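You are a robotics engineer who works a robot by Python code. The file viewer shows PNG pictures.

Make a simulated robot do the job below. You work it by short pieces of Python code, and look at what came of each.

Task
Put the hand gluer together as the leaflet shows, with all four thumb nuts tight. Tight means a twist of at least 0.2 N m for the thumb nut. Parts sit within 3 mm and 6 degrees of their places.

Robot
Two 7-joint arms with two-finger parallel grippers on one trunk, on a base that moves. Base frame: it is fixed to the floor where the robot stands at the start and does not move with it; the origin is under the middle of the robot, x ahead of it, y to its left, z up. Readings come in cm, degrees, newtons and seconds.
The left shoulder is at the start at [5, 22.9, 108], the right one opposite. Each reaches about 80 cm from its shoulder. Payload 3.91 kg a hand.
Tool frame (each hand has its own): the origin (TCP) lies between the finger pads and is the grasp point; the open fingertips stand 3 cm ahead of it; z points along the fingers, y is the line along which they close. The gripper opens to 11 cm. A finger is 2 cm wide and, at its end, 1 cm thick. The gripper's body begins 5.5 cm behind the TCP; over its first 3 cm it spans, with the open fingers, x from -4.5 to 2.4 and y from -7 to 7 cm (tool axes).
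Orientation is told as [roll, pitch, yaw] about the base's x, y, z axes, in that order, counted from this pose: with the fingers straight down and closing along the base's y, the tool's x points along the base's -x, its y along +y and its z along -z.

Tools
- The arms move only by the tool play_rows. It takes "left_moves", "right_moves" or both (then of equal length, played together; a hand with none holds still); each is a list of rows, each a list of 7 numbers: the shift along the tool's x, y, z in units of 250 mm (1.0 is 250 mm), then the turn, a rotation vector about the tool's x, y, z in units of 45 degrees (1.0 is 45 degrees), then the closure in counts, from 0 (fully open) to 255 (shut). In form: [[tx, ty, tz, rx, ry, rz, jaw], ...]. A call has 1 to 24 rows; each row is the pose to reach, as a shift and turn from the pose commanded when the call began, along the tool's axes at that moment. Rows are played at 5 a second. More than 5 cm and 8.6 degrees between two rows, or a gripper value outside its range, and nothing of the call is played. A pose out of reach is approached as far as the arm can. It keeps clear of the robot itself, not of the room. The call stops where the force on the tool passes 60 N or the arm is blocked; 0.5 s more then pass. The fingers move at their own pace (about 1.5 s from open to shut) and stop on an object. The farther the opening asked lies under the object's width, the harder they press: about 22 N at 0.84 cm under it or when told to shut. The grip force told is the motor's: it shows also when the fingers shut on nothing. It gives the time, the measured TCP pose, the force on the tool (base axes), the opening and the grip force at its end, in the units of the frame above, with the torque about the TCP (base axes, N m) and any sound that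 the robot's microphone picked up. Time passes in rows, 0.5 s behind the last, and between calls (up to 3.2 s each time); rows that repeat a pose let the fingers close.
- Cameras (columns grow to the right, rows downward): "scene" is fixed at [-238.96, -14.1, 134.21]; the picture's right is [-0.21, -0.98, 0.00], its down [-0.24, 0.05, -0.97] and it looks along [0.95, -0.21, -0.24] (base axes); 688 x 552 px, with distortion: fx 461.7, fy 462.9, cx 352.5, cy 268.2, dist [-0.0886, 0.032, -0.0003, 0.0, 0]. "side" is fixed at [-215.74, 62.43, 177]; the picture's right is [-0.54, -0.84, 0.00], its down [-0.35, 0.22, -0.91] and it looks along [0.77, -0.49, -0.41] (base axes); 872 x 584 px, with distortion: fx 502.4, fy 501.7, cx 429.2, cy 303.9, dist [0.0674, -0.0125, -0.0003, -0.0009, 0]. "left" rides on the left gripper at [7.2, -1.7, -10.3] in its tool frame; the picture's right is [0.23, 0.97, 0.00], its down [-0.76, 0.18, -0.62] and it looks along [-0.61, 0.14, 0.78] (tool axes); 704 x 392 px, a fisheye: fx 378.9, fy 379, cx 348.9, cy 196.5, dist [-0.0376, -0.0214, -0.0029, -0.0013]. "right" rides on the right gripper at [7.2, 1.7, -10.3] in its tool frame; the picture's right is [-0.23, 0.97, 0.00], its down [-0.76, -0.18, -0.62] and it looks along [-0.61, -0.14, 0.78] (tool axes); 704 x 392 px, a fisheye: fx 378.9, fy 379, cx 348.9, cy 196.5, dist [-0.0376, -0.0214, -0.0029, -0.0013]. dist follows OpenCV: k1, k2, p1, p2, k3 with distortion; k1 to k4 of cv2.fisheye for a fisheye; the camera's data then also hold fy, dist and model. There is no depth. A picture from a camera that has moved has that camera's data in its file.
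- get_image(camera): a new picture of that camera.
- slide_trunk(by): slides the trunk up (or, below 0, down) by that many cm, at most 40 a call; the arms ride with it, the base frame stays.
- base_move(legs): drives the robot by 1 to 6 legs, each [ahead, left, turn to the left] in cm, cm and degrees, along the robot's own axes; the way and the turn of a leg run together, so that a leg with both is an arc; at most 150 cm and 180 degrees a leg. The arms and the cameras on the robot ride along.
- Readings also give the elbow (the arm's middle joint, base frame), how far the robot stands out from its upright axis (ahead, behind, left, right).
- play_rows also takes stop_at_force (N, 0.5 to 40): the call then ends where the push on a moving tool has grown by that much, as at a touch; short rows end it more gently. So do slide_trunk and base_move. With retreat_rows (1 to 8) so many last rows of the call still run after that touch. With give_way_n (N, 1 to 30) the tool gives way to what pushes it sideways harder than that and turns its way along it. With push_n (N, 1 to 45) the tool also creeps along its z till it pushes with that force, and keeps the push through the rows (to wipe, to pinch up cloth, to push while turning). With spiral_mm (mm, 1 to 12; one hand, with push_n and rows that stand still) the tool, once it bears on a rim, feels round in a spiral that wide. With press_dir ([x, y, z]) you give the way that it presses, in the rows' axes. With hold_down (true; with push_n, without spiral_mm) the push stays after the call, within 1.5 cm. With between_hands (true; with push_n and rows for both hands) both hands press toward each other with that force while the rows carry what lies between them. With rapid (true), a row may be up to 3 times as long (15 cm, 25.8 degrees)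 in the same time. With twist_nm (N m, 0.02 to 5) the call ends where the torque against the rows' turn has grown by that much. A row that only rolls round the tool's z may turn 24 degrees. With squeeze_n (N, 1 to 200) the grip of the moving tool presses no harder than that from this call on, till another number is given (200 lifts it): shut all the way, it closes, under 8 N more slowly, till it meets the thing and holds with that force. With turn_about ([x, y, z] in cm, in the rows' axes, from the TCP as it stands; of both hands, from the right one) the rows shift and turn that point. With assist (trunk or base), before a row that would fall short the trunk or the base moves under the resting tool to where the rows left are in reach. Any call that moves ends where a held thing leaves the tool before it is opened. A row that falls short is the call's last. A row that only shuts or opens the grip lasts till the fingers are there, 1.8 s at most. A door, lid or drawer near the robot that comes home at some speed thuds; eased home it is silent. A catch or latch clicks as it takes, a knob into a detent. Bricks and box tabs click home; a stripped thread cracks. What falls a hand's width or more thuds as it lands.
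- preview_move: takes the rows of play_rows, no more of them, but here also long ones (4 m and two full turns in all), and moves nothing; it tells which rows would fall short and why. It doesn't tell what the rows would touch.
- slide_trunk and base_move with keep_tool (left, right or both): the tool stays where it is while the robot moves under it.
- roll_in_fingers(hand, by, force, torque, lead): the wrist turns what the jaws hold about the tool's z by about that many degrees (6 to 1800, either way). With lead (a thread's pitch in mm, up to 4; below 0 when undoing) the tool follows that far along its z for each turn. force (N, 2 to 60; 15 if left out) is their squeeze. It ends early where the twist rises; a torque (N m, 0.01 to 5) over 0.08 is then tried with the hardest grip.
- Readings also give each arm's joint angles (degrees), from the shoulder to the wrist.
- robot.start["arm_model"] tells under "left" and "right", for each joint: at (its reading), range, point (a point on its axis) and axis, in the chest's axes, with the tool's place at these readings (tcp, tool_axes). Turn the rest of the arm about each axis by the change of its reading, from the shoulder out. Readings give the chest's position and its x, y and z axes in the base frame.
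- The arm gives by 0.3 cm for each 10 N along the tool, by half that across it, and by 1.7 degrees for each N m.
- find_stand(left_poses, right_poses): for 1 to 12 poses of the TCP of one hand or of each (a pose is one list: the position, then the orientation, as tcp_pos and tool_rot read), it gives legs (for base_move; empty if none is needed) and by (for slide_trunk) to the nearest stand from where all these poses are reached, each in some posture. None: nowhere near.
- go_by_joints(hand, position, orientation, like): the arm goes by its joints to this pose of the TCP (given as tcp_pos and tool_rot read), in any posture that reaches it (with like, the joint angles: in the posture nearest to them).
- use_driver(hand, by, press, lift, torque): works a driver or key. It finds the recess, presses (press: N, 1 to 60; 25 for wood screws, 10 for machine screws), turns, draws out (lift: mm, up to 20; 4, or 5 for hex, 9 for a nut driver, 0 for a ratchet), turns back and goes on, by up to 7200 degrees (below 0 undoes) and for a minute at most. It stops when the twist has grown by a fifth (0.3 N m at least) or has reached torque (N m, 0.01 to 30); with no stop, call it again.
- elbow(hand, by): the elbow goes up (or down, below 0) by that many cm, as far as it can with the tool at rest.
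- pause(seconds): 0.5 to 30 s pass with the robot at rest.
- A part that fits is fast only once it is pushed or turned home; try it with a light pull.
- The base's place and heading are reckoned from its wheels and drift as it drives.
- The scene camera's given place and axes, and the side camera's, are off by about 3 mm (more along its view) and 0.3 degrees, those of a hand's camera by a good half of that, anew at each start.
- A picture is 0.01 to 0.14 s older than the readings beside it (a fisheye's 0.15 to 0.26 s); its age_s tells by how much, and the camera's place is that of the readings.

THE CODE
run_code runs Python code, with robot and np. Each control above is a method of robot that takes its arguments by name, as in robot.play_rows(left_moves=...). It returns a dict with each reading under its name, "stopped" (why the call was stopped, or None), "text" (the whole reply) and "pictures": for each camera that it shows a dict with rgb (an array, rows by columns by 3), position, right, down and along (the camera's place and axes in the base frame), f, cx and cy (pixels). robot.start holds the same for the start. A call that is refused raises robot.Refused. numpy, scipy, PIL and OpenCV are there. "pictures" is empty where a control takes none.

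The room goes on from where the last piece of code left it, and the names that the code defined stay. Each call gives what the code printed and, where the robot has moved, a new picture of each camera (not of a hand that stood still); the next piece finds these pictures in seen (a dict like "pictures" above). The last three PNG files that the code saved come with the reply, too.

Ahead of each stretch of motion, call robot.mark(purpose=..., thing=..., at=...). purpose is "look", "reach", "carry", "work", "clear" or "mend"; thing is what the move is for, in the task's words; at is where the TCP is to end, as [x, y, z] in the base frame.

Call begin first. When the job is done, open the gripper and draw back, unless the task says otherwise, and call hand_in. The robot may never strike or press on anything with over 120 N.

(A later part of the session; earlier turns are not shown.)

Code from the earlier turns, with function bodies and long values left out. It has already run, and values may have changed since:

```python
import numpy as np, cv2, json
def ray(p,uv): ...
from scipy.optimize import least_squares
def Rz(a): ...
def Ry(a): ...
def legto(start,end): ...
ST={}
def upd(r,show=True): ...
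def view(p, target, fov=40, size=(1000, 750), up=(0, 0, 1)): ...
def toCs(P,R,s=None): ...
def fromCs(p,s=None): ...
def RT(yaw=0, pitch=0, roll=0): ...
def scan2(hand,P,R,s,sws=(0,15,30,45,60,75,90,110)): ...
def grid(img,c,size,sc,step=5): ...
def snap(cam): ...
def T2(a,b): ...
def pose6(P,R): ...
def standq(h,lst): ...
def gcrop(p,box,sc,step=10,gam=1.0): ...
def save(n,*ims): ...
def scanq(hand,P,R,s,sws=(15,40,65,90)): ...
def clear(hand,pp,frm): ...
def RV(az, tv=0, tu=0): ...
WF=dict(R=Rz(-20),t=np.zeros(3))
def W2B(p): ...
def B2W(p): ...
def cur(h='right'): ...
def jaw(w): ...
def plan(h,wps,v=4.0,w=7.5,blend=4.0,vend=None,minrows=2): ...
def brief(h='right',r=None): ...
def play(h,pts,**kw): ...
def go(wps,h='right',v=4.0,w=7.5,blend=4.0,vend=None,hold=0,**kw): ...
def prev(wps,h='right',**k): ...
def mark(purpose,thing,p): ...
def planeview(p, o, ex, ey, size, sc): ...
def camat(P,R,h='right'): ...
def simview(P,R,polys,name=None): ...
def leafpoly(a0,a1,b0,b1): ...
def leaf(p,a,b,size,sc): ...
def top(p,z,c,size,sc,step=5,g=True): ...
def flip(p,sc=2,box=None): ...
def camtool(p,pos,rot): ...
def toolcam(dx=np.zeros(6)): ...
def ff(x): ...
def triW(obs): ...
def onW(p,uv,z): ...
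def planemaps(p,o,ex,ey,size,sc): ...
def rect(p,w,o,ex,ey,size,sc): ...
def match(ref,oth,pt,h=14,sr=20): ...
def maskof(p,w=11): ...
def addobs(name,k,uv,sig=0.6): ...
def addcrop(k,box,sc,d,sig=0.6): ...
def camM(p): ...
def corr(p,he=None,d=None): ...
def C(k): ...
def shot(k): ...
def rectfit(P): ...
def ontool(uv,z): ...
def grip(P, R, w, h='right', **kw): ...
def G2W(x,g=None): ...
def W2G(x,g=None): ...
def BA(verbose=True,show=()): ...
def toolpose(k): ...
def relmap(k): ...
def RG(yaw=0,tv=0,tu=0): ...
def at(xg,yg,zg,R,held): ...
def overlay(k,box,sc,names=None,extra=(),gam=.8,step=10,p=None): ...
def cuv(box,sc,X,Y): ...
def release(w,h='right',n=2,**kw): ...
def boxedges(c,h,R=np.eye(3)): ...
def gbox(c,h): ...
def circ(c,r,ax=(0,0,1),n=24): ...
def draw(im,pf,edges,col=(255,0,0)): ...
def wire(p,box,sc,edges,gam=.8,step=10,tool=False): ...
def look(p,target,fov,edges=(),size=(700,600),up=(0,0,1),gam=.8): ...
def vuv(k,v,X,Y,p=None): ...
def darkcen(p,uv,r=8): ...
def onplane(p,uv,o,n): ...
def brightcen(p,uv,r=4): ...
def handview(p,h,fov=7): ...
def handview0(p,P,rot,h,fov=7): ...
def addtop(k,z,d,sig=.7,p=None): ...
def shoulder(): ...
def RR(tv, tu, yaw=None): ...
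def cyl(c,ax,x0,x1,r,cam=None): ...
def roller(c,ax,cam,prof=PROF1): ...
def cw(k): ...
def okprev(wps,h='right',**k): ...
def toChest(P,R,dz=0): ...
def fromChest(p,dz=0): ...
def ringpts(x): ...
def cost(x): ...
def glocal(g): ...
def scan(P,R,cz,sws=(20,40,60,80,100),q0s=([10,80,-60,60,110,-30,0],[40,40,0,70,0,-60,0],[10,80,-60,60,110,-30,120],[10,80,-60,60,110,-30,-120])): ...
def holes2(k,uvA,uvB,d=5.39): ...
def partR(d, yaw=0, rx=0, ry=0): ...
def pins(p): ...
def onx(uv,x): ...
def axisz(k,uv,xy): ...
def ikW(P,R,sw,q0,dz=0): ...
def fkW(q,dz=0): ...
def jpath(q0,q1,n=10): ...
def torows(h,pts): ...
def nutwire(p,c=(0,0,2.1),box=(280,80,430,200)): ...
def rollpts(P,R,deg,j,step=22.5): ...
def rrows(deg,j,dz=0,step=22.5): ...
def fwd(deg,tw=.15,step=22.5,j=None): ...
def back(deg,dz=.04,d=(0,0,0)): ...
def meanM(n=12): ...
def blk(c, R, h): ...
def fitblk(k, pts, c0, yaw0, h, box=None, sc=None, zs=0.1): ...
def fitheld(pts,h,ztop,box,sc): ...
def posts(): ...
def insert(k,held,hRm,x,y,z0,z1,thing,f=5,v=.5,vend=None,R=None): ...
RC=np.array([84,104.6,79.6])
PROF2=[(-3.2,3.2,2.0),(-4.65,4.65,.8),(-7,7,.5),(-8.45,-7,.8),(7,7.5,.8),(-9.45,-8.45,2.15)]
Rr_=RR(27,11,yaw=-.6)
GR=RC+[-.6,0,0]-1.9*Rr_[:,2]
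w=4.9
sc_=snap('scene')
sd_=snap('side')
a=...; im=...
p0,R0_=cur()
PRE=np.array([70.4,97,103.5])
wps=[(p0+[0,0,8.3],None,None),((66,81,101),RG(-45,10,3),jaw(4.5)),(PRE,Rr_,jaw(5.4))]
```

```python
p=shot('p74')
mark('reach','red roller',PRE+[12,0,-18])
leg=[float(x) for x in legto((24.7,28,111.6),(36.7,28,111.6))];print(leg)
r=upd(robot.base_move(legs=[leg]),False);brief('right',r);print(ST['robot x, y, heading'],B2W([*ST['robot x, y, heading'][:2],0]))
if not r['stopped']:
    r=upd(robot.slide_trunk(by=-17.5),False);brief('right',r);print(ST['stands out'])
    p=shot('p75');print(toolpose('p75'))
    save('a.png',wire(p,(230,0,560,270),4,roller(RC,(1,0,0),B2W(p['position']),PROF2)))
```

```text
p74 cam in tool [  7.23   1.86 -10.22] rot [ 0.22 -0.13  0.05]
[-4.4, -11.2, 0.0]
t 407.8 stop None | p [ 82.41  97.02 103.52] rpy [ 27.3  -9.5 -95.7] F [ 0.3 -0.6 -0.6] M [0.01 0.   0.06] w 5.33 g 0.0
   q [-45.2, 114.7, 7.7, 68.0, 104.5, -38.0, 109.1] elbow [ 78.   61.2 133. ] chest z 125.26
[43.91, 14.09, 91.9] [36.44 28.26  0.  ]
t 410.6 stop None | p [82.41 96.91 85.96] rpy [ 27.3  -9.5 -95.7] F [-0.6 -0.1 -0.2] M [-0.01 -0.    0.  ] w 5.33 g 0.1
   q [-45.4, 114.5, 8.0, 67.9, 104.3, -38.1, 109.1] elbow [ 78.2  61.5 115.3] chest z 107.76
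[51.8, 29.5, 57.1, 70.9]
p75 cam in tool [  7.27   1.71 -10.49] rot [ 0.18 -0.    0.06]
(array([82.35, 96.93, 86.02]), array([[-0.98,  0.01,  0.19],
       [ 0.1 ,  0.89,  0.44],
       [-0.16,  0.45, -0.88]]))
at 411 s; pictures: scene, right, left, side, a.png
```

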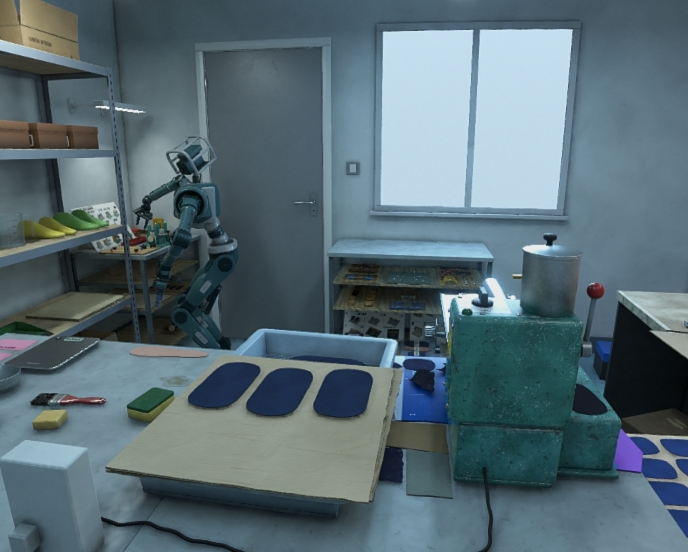

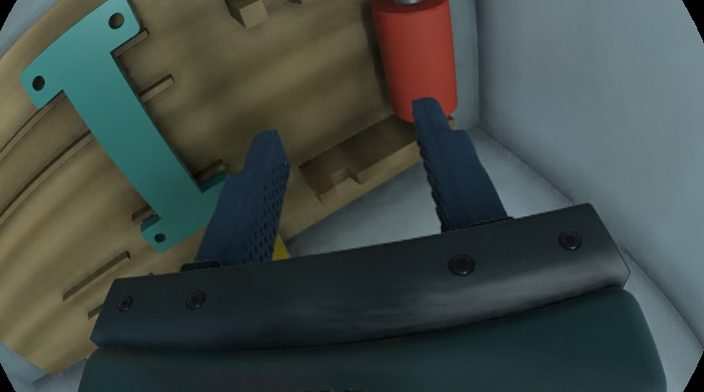

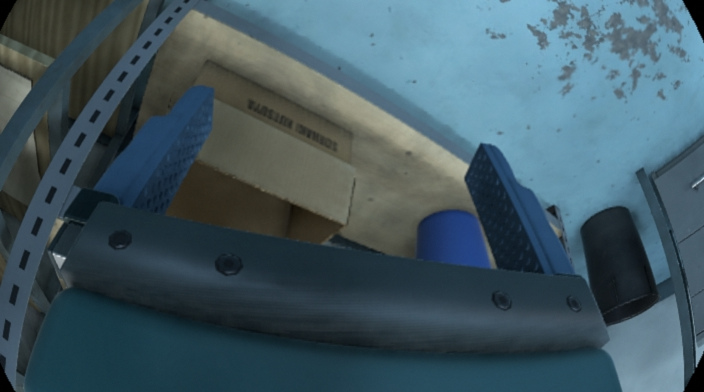

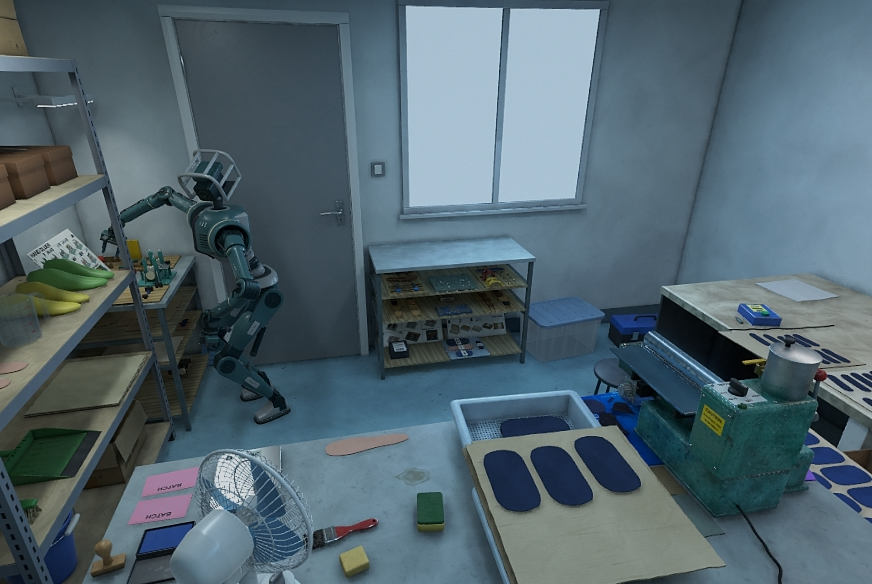

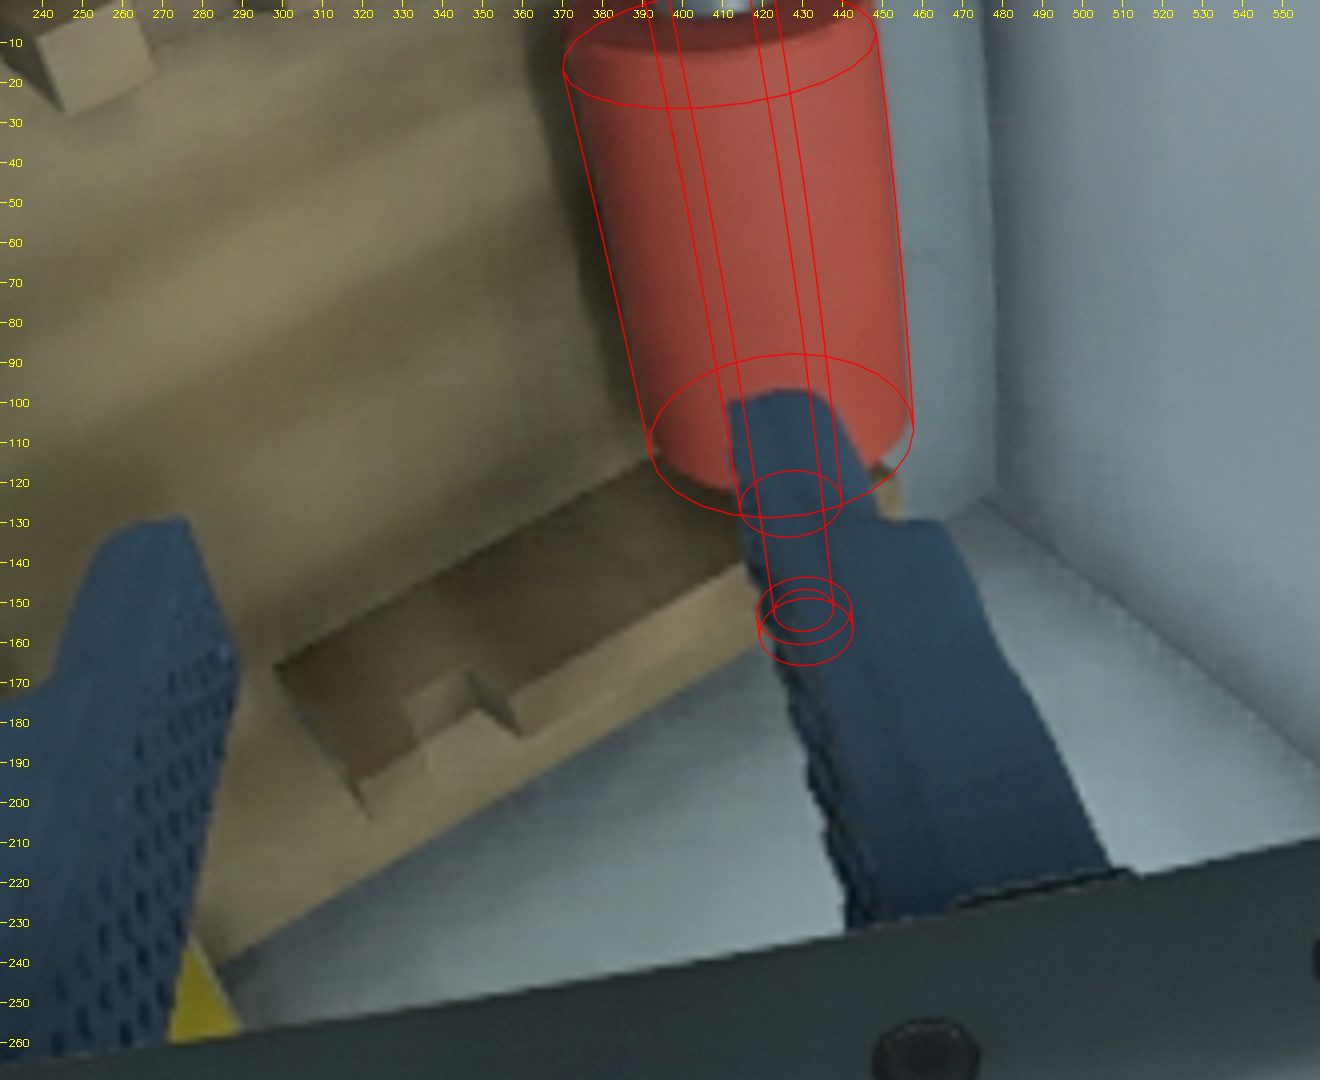

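```python
def fitroll(cam_pts,c0,yaw0,r0=1.95,hl0=3.4,free_r=True,zs=.1,pitch=False):
    # cam_pts: (p, side points, left-rim points, right-rim points)
    def f(x):
        c=x[:3];ax=Rz(x[3])@Ry(x[6])@[1,0,0.];r=x[4];hl=x[5];o=[]
        for p,S,Lr,Rr_ in cam_pts:
            cc=B2W(p['position'])
            for uv in S:
                d=WF['R'].T@ray(p,uv);n=np.cross(d,ax);n/=np.linalg.norm(n);o.append((abs((cc-c)@n)-r)*25)
            for U,s in((Lr,-1),(Rr_,1)):
                for uv in U:
                    X=onplane(p,uv,c+s*hl*ax,ax);o.append((np.linalg.norm(X-c-s*hl*ax)-r)*12)
        return np.r_[o,(x[2]-c0[2])/zs*.6,(x[4]-r0)/(.1 if free_r else .01)*.6,(x[5]-hl0)/(.2 if free_r else .02)*.6,(x[3]-yaw0)/2*.6,x[6]/(2 if pitch else .05)*.6]
    s=least_squares(f,[*c0,yaw0,r0,hl0,0]);print('roller',np.round(s.x,2),np.round(s.fun,1));return s.x
b_,s_=(230,0),4;U=lambda L:[cuv(b_,s_,*q) for q in L]
x=fitroll([(C('p75'),U([(566,60),(600,220),(645,420),(878,60),(893,220),(909,400)]),U([(600,44),(690,54),(780,38),(840,10)]),U([(680,474),(730,492),(872,464),(900,438)]))],RC,-.6)
RC2=x[:3];PROF2=[(-x[5],x[5],x[4]),(-4.65,4.65,.8),(-7,7,.5),(-8.45,-7,.8),(7,7.25,.8),(-9.45,-8.45,2.15)]
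ax=Rz(x[3])@[1,0,0.]
a=wire(C('p75'),(330,0,500,170),5,roller(RC2,ax,B2W(C('p75')['position']),PROF2))
b=wire(C('p74'),(270,0,390,170),5,roller(RC2,ax,B2W(C('p74')['position']),PROF2));save('a.png',a,b)
```

```text
roller [ 83.44 104.6   79.61  -0.21   1.96   3.36   0.  ] [-0.5  0.6  0.   0.4 -0.4  0.2 -0.8  1.   0.2 -1.   0.   0.1 -0.2  0.1  0.   0.1 -0.1  0.1  0. ]
at 411 s; pictures: a.png
```

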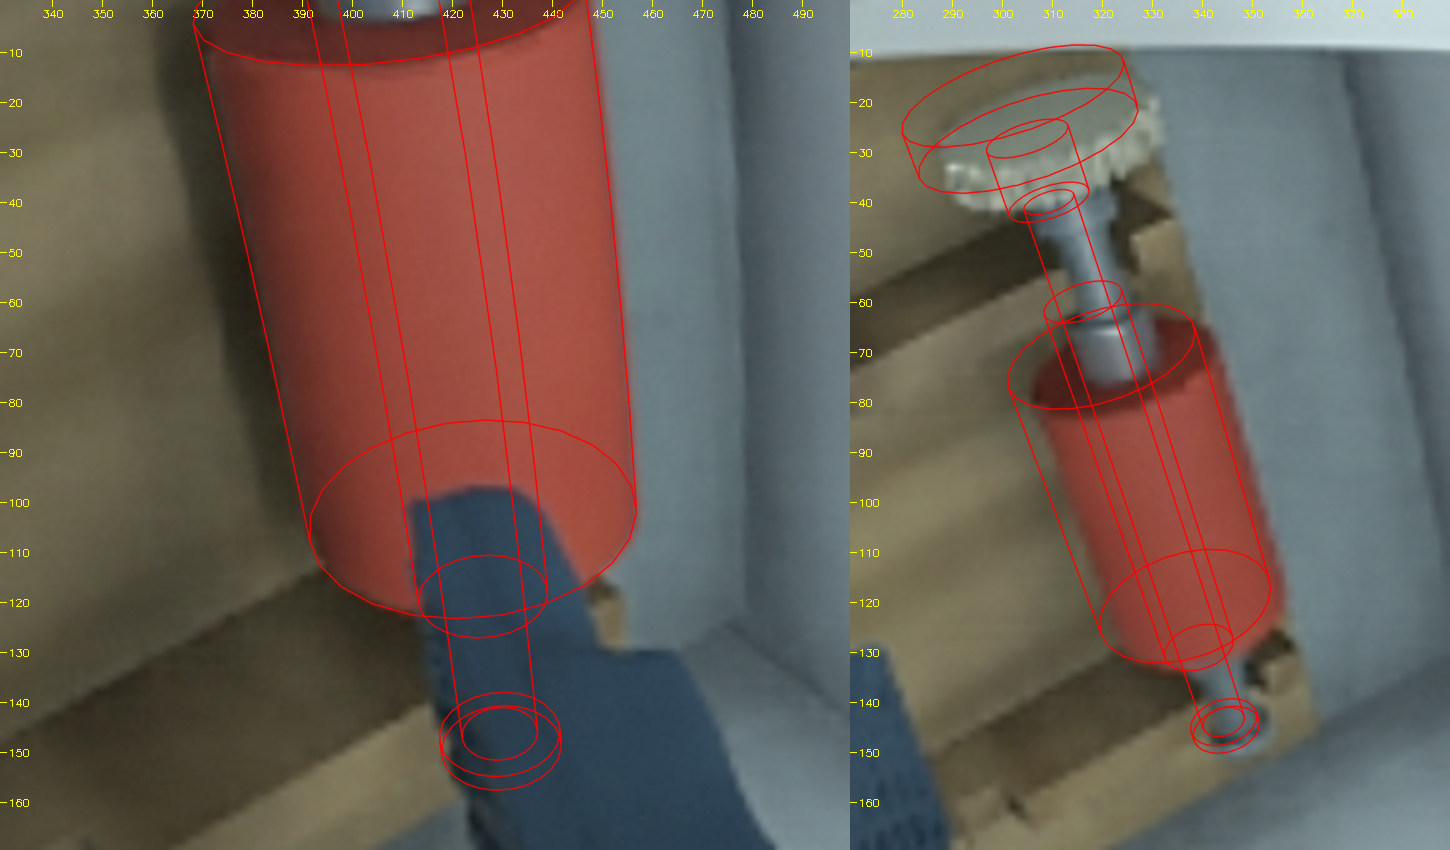

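```python
m=relmap('p75');Rr_=RR(27,11,yaw=-.4);GRt=RC2+[-.6,0,0]-1.95*Rr_[:,2]
G_,R_=m(GRt,Rr_);zt=R_[:,2]
wps=[(G_-4.8*zt,R_,None),(G_-1.6*zt,R_,jaw(5.1))]
if okprev(wps,blend=1.5):
    mark('reach','red roller',G_);r=go(wps,blend=1.5,v=2.5,vend=1.3,hold=3)
    p=shot('p76');pt,Rt=toolpose('p76');print(pt,Rt.T@(RC2-pt))
    save('a.png',wire(p,(240,0,470,250),5,roller(RC2,ax,B2W(p['position']),PROF2)))
```

```text
4 rows: right hand would fall short: row 3, 4 (row 3: joint 1 at its end (1 is at the shoulder); short by 0.9 cm and 0.0 degrees; another posture of the arm reaches the last pose; with assist the robot looks for a place from which the rows are in reach)
at 411 s; pictures: scene, side
```

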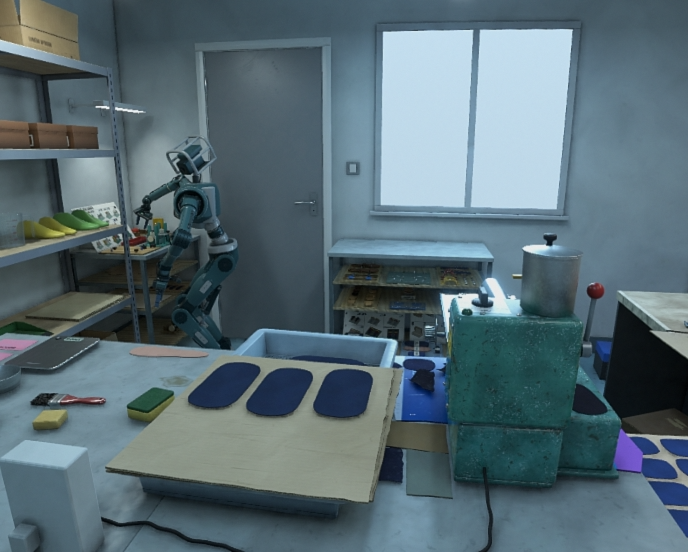

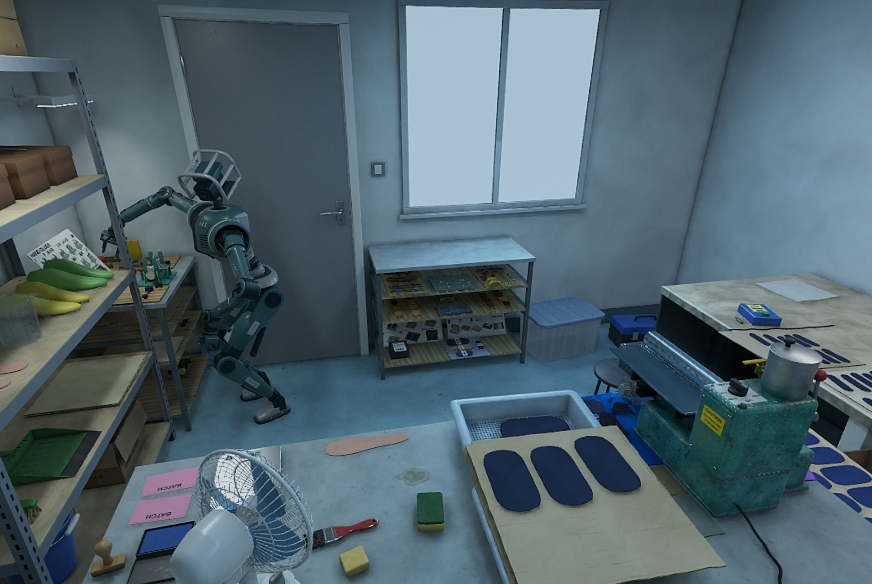

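```python
def branch(P,R,dz=0,dturn=0,dxy=(0,0),q0=None):
    # best q1 margin in the present (elbow-high) branch
    c=B2W([*ST['robot x, y, heading'][:2],0]);Q=Rz(-dturn);P2=c+Q@(np.array(P)-c-[*dxy,0]);R2=Q@R;best=None
    for sw in range(60,181,10):
        q,e,s=ikW(P2,R2,sw,q0 if q0 is not None else [-50,110,10,45,130,-40,90],dz)
        if e<.02 and q[1]>88 and (best is None or q[0]>best[0]) and abs(q[4])<160: best=q
    return None if best is None else np.round(best)
for tv,tu in((27,11),(30,15)):
    R=RR(tv,tu,yaw=-.4);P=RC2+[-.6,0,0]-1.95*R[:,2]
    for dz in(0,-4,-8):
        for dt in(0,10,20): print(tv,tu,dz,dt,branch(P,R,dz,dt))
```

```text
27 11 0 0 None
27 11 0 10 [-64. 117.  -3.  46. 151. -30.  80.]
27 11 0 20 [ 126.   98. -139.   51.   82.  -50.   95.]
27 11 -4 0 None
27 11 -4 10 [-52. 115.  -4.  49. 137. -35.  87.]
27 11 -4 20 [ 163.  109. -137.   54.   52.  -70.   87.]
27 11 -8 0 [-65. 132.   2.  39. 153. -41.  81.]
27 11 -8 10 [-42. 113.  -4.  50. 126. -41.  90.]
27 11 -8 20 [ 159.  106. -132.   55.   53.  -74.   87.]
30 15 0 0 None
30 15 0 10 [-60. 113.   2.  52. 121. -27. 102.]
30 15 0 20 [  96.   97. -118.   57.   80.  -43.  106.]
30 15 -4 0 None
30 15 -4 10 [-47. 111.   0.  55. 111. -34. 105.]
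30 15 -4 20 [ 160.  112. -135.   59.   46.  -68.   93.]
30 15 -8 0 [-61. 132.  -1.  47. 143. -34.  92.]
30 15 -8 10 [-37. 109.   1.  57. 104. -41. 105.]
30 15 -8 20 [ 156.  109. -129.   61.   48.  -73.   93.]
at 411 s; pictures: none, as the robot has not moved
```

```python
mark('reach','red roller',G_)
r=upd(robot.base_move(legs=[[0,0,15]],keep_tool='right'),False);brief('right',r);print(ST['robot x, y, heading'],B2W([*ST['robot x, y, heading'][:2],0]))
p=shot('p76');print(toolpose('p76'))
save('a.png',wire(p,(300,0,500,200),5,roller(RC2,ax,B2W(p['position']),PROF2)))
wps=[(G_-4.8*zt,R_,None),(G_,R_,jaw(5.1))];okprev(wps,blend=1.5)
```

```text
t 413.5 stop None | p [82.15 97.07 85.98] rpy [ 27.   -9.6 -95.2] F [ 0.1 -0.7  0.2] M [-0.01 -0.01  0.02] w 5.33 g 0.1
   q [7.6, 112.4, -54.3, 75.1, 111.3, -31.0, 103.5] elbow [ 75.6  63.2 118.1] chest z 107.71
[44.1, 13.8, 106.6] [36.72 28.05  0.  ]
p76 cam in tool [  7.29   1.81 -10.4 ] rot [0.04 0.05 0.05]
(array([82.08, 97.25, 86.  ]), array([[-0.98,  0.01,  0.19],
       [ 0.09,  0.89,  0.44],
       [-0.17,  0.45, -0.88]]))
5 rows: every row is in reach
at 413 s; pictures: scene, left, side, a.png
```

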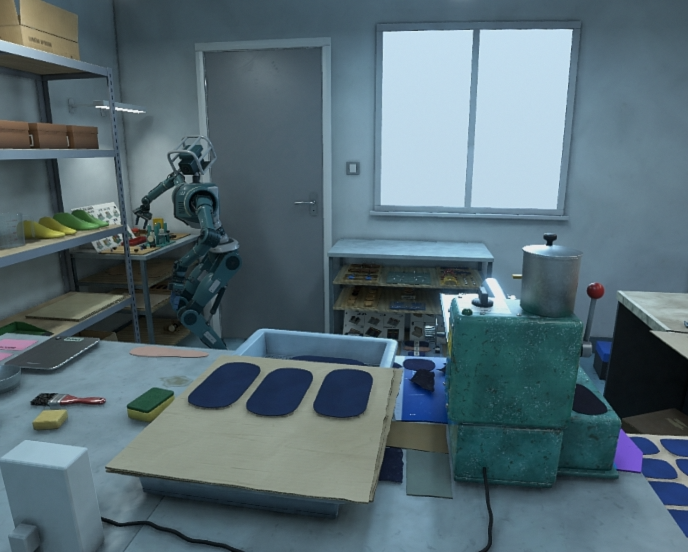

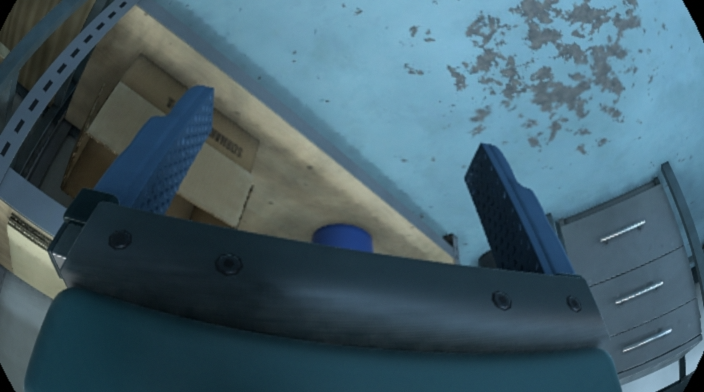

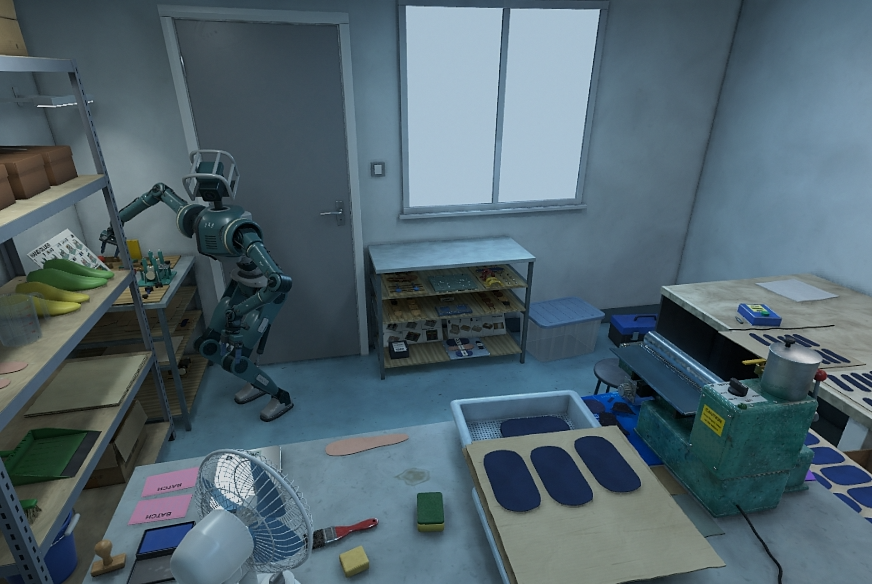

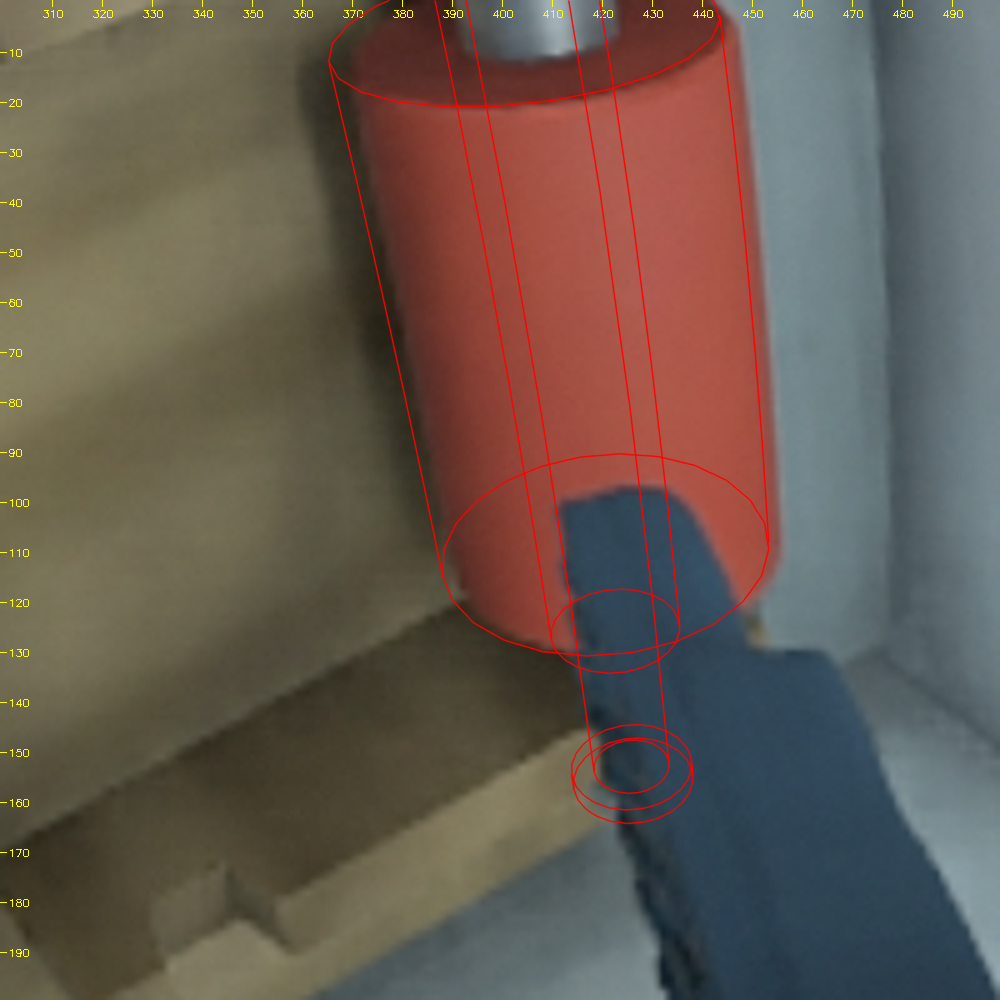

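```python
b_,s_=(300,0),5
x=fitroll([(C('p76'),U([(352,75),(402,350),(455,585),(740,40),(764,300),(780,540)]),U([(400,101),(520,107),(640,85),(712,47)]),U([(500,631),(560,651),(756,601)]))],RC2,-.3,1.96,3.36,False)
RC2=x[:3];ax=Rz(x[3])@[1,0,0.]
m=relmap('p76');Rr_=RR(27,11,yaw=-.4);GRt=RC2+[-.6,0,0]-1.95*Rr_[:,2]
G_,R_=m(GRt,Rr_);zt=R_[:,2]
wps=[(G_-4.8*zt,R_,None),(G_-1.5*zt,R_,jaw(5.1))]
if okprev(wps,blend=1.5):
    mark('reach','red roller',G_);r=go(wps,blend=1.5,v=2.5,vend=1.3,hold=3)
    p=shot('p77');pt,Rt=toolpose('p77');print(pt,Rt.T@(RC2-pt))
    save('a.png',wire(p,(240,0,470,250),5,roller(RC2,ax,B2W(p['position']),PROF2)))
```

```text
roller [ 83.48 104.74  79.66  -0.47   1.96   3.36   0.  ] [-1.2  1.4 -0.1  0.5  0.1  0.2  0.6  0.4 -0.3 -1.  -0.1 -0.1  0.2  0.3  0.3 -0.1 -0.1  0. ]
4 rows: every row is in reach
t 415.5 stop None | p [ 82.21 102.92  82.73] rpy [ 27.4  -9.9 -95.3] F [-1.   0.5  0.7] M [-0.02  0.02  0.03] w 5.09 g 0.1
   q [-0.4, 91.0, -21.2, 53.7, 89.8, -47.0, 98.3] elbow [ 75.8  65.6 107.5] chest z 107.71
   >> right_mean force: [0.24, -0.19, -0.13]
   >> right joints allow a turn about the tool's z of: [70.0, -270.0]
p77 cam in tool [  7.16   1.76 -10.3 ] rot [0.1  0.01 0.08]
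[ 82.29 103.07  82.66] [-0.5   0.14  3.59]
at 416 s; pictures: scene, right, side, a.png
```

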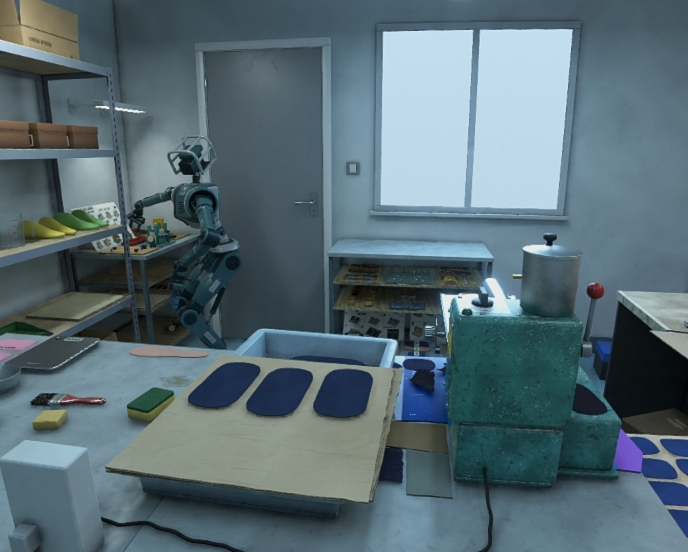

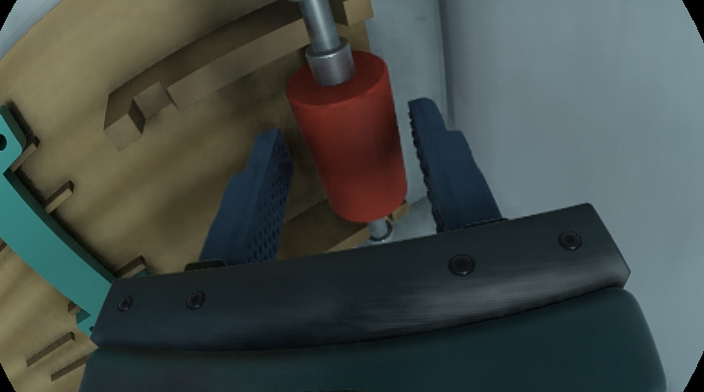

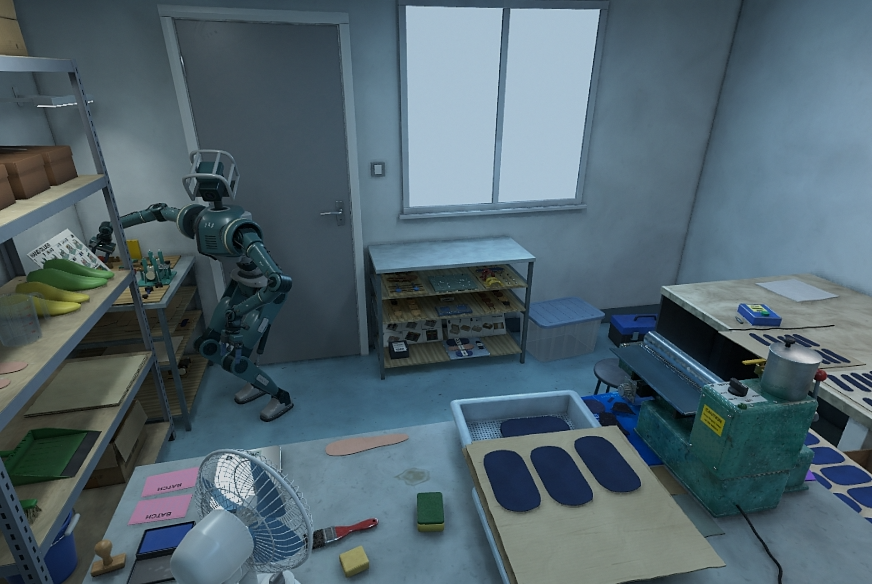

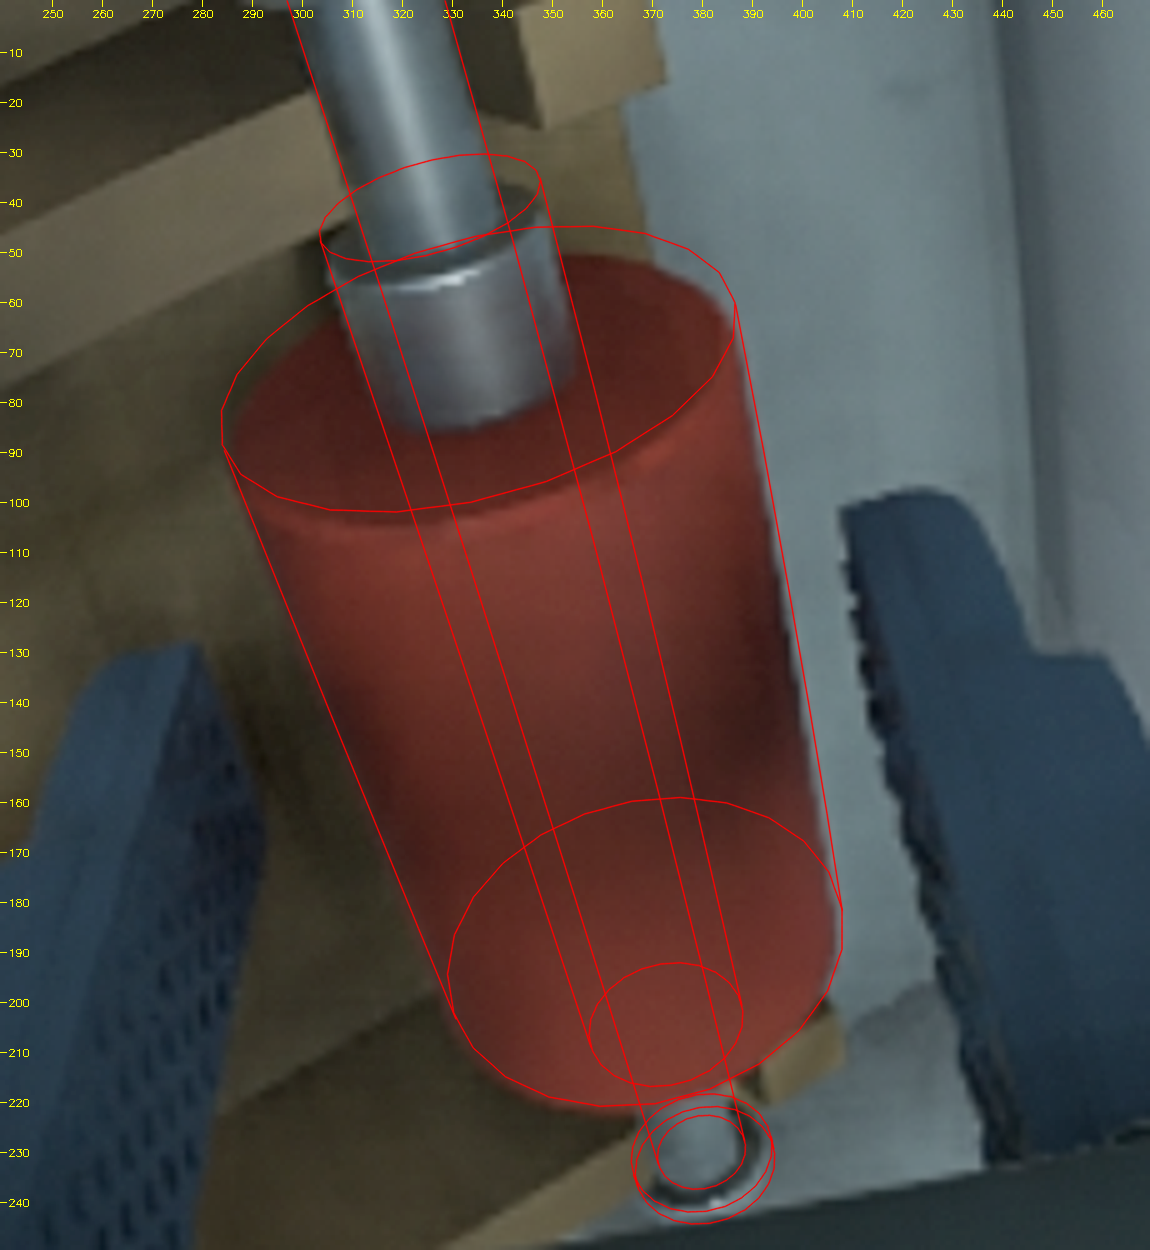

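```python
p0,R0_=cur();P=p0+R0_@[0,.1,1.5]
mark('reach','red roller',P)
r=go([(P,R0_,jaw(4.8))],v=.6,stop_at_force=4)
p0,R0_=cur();j=jaw(3.0);r=play('right',[(p0,R0_,j)]*3)
p=shot('p78');pt,Rt=toolpose('p78');print(pt,Rt.T@(RC2-pt))
save('a.png',gcrop(p,(240,0,470,260),5))
```

```text
t 416.8 stop None | p [ 82.46 103.87  81.46] rpy [ 27.4  -9.9 -95.3] F [-0.4 -0.9 -0.4] M [-0.01  0.01  0.02] w 4.83 g 0.1
   q [7.9, 83.6, -17.6, 48.7, 79.3, -51.7, 94.8] elbow [ 75.3  66.5 103.8] chest z 107.71
   >> right joints allow a turn about the tool's z of: [80.0, -260.0]
t 418.0 stop None | p [ 82.47 103.85  81.47] rpy [ 27.4  -9.9 -95.3] F [-0.3 -1.3  0.4] M [-0.02 -0.03 -0.02] w 3.94 g 19.9
   q [7.9, 83.6, -17.6, 48.7, 79.3, -51.7, 94.8] elbow [ 75.3  66.5 103.8] chest z 107.71
   >> right_mean force: [0.24, -0.32, 0.01]
   >> right joints allow a turn about the tool's z of: [80.0, -260.0]
p78 cam in tool [  7.01   1.65 -10.32] rot [0.11 0.08 0.14]
[ 82.67 103.87  81.38] [-0.42  0.    2.05]
at 418 s; pictures: scene, right, side, a.png
```

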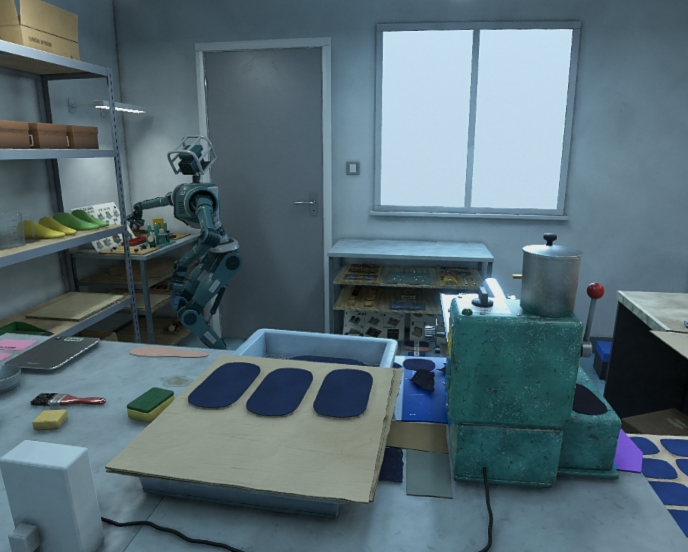

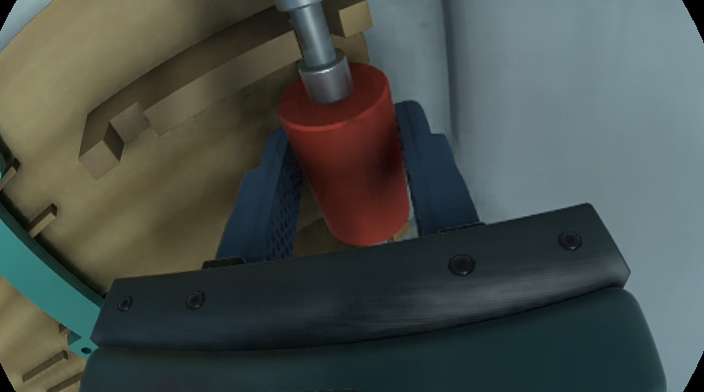

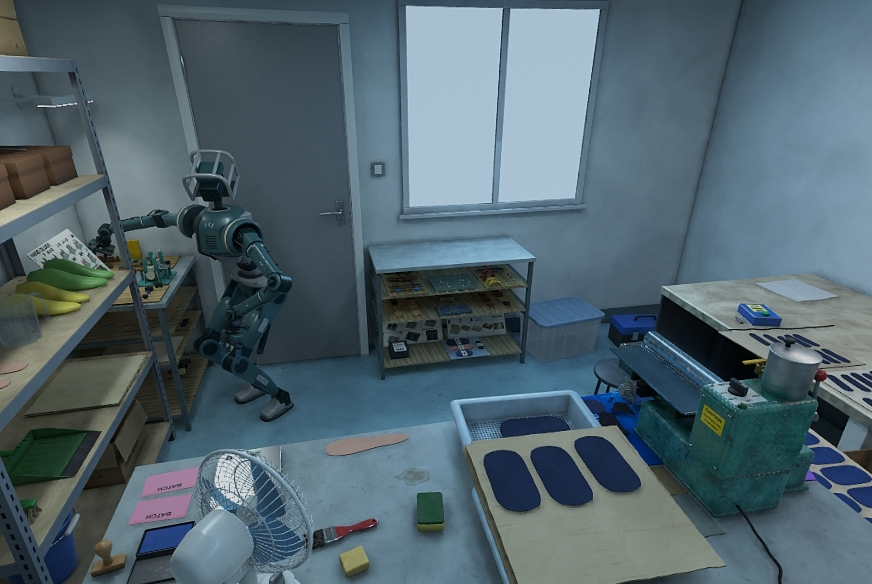

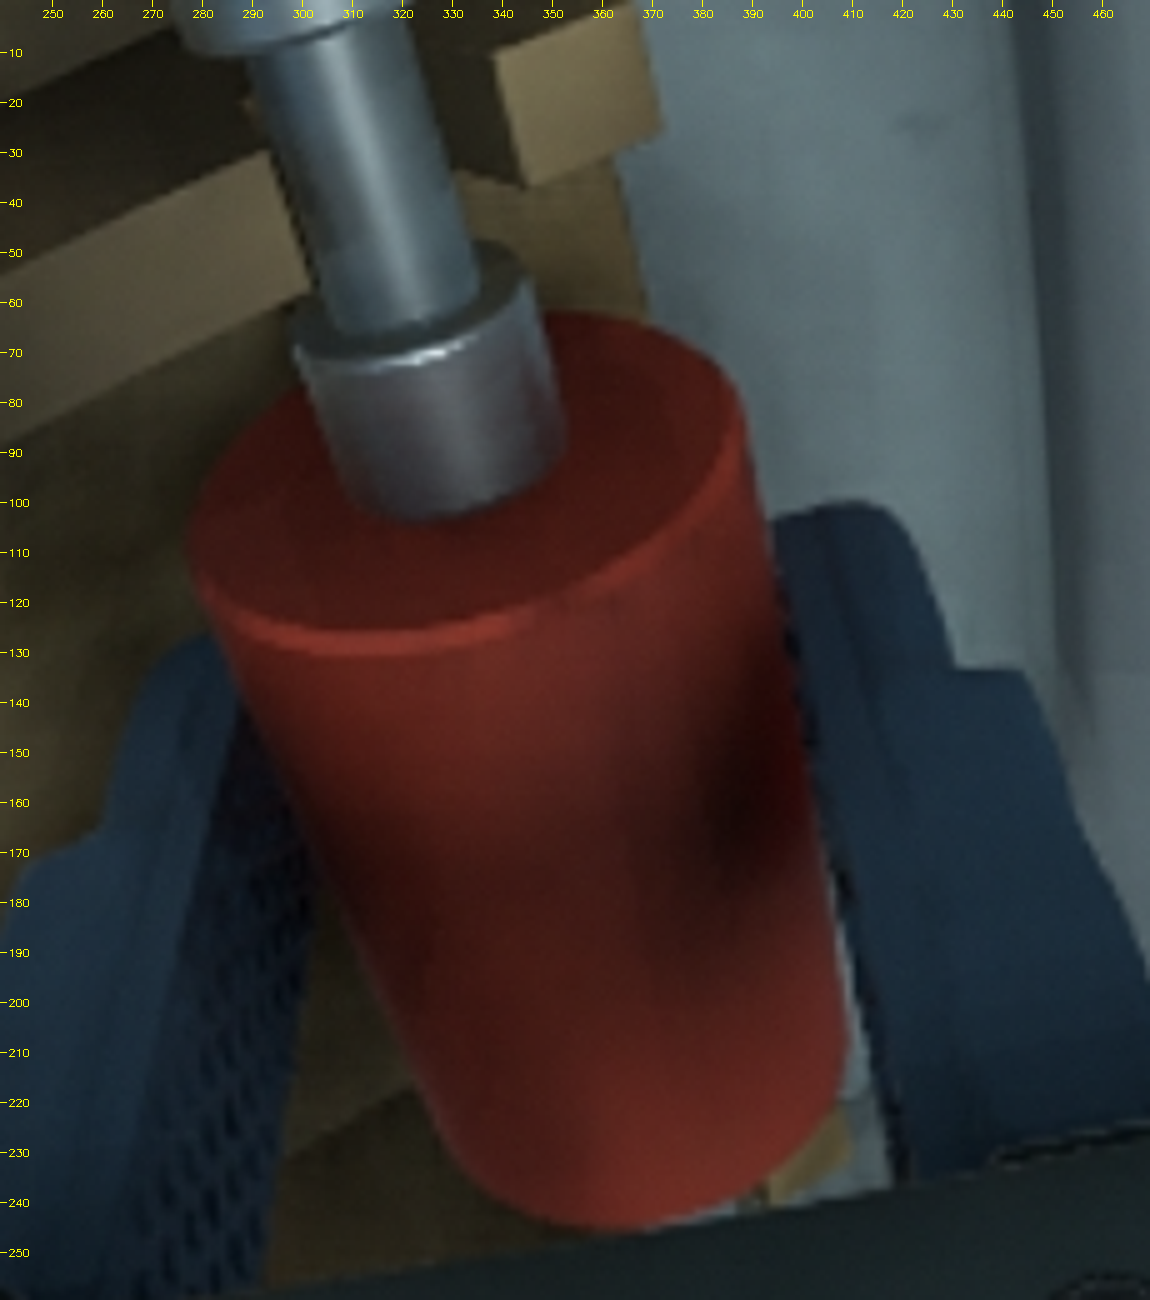

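```python
p0,R0_=cur();mark('carry','red roller',p0+[-7.7,-5.6,19])
r=upd(robot.slide_trunk(by=19),False);brief('right',r)
if not r['stopped'] and ST['right_width']>3.5:
    b=B2W([*ST['robot x, y, heading'][:2],0]);hd=ST['robot x, y, heading'][2]+20
    leg=[float(x) for x in legto((b[0],b[1],hd),(b[0]-7.7,b[1]-5.6,hd))];print(leg)
    r=upd(robot.base_move(legs=[leg]),False);brief('right',r);print(ST['robot x, y, heading'],B2W([*ST['robot x, y, heading'][:2],0]),shoulder())
    p=shot('p79');save('a.png',gcrop(p,(240,0,470,260),5))
```

```text
t 420.9 stop None | p [ 82.52 103.66 100.3 ] rpy [ 27.3  -9.9 -95.3] F [-0.  -0.2 -3.3] M [-0.01 -0.01  0.02] w 3.94 g 19.4
   q [6.4, 83.5, -15.4, 48.9, 78.7, -52.2, 94.8] elbow [ 75.1  65.9 122.6] chest z 126.53
[0.1, 9.5, 0.0]
t 422.7 stop None | p [ 75.13  98.32 100.46] rpy [ 27.4  -9.9 -95.4] F [ 0.4 -0.3 -2.5] M [-0.02 -0.03  0.01] w 3.94 g 19.7
   q [7.0, 83.3, -15.4, 48.7, 78.3, -52.5, 94.6] elbow [ 67.5  60.6 122.7] chest z 126.51
[35.27, 11.53, 106.5] [29.2 22.9  0. ] [ 44.46  40.27 126.51]
p79 cam in tool [  7.16   1.75 -10.33] rot [0.21 0.05 0.09]
at 423 s; pictures: scene, right, left, side, a.png
```

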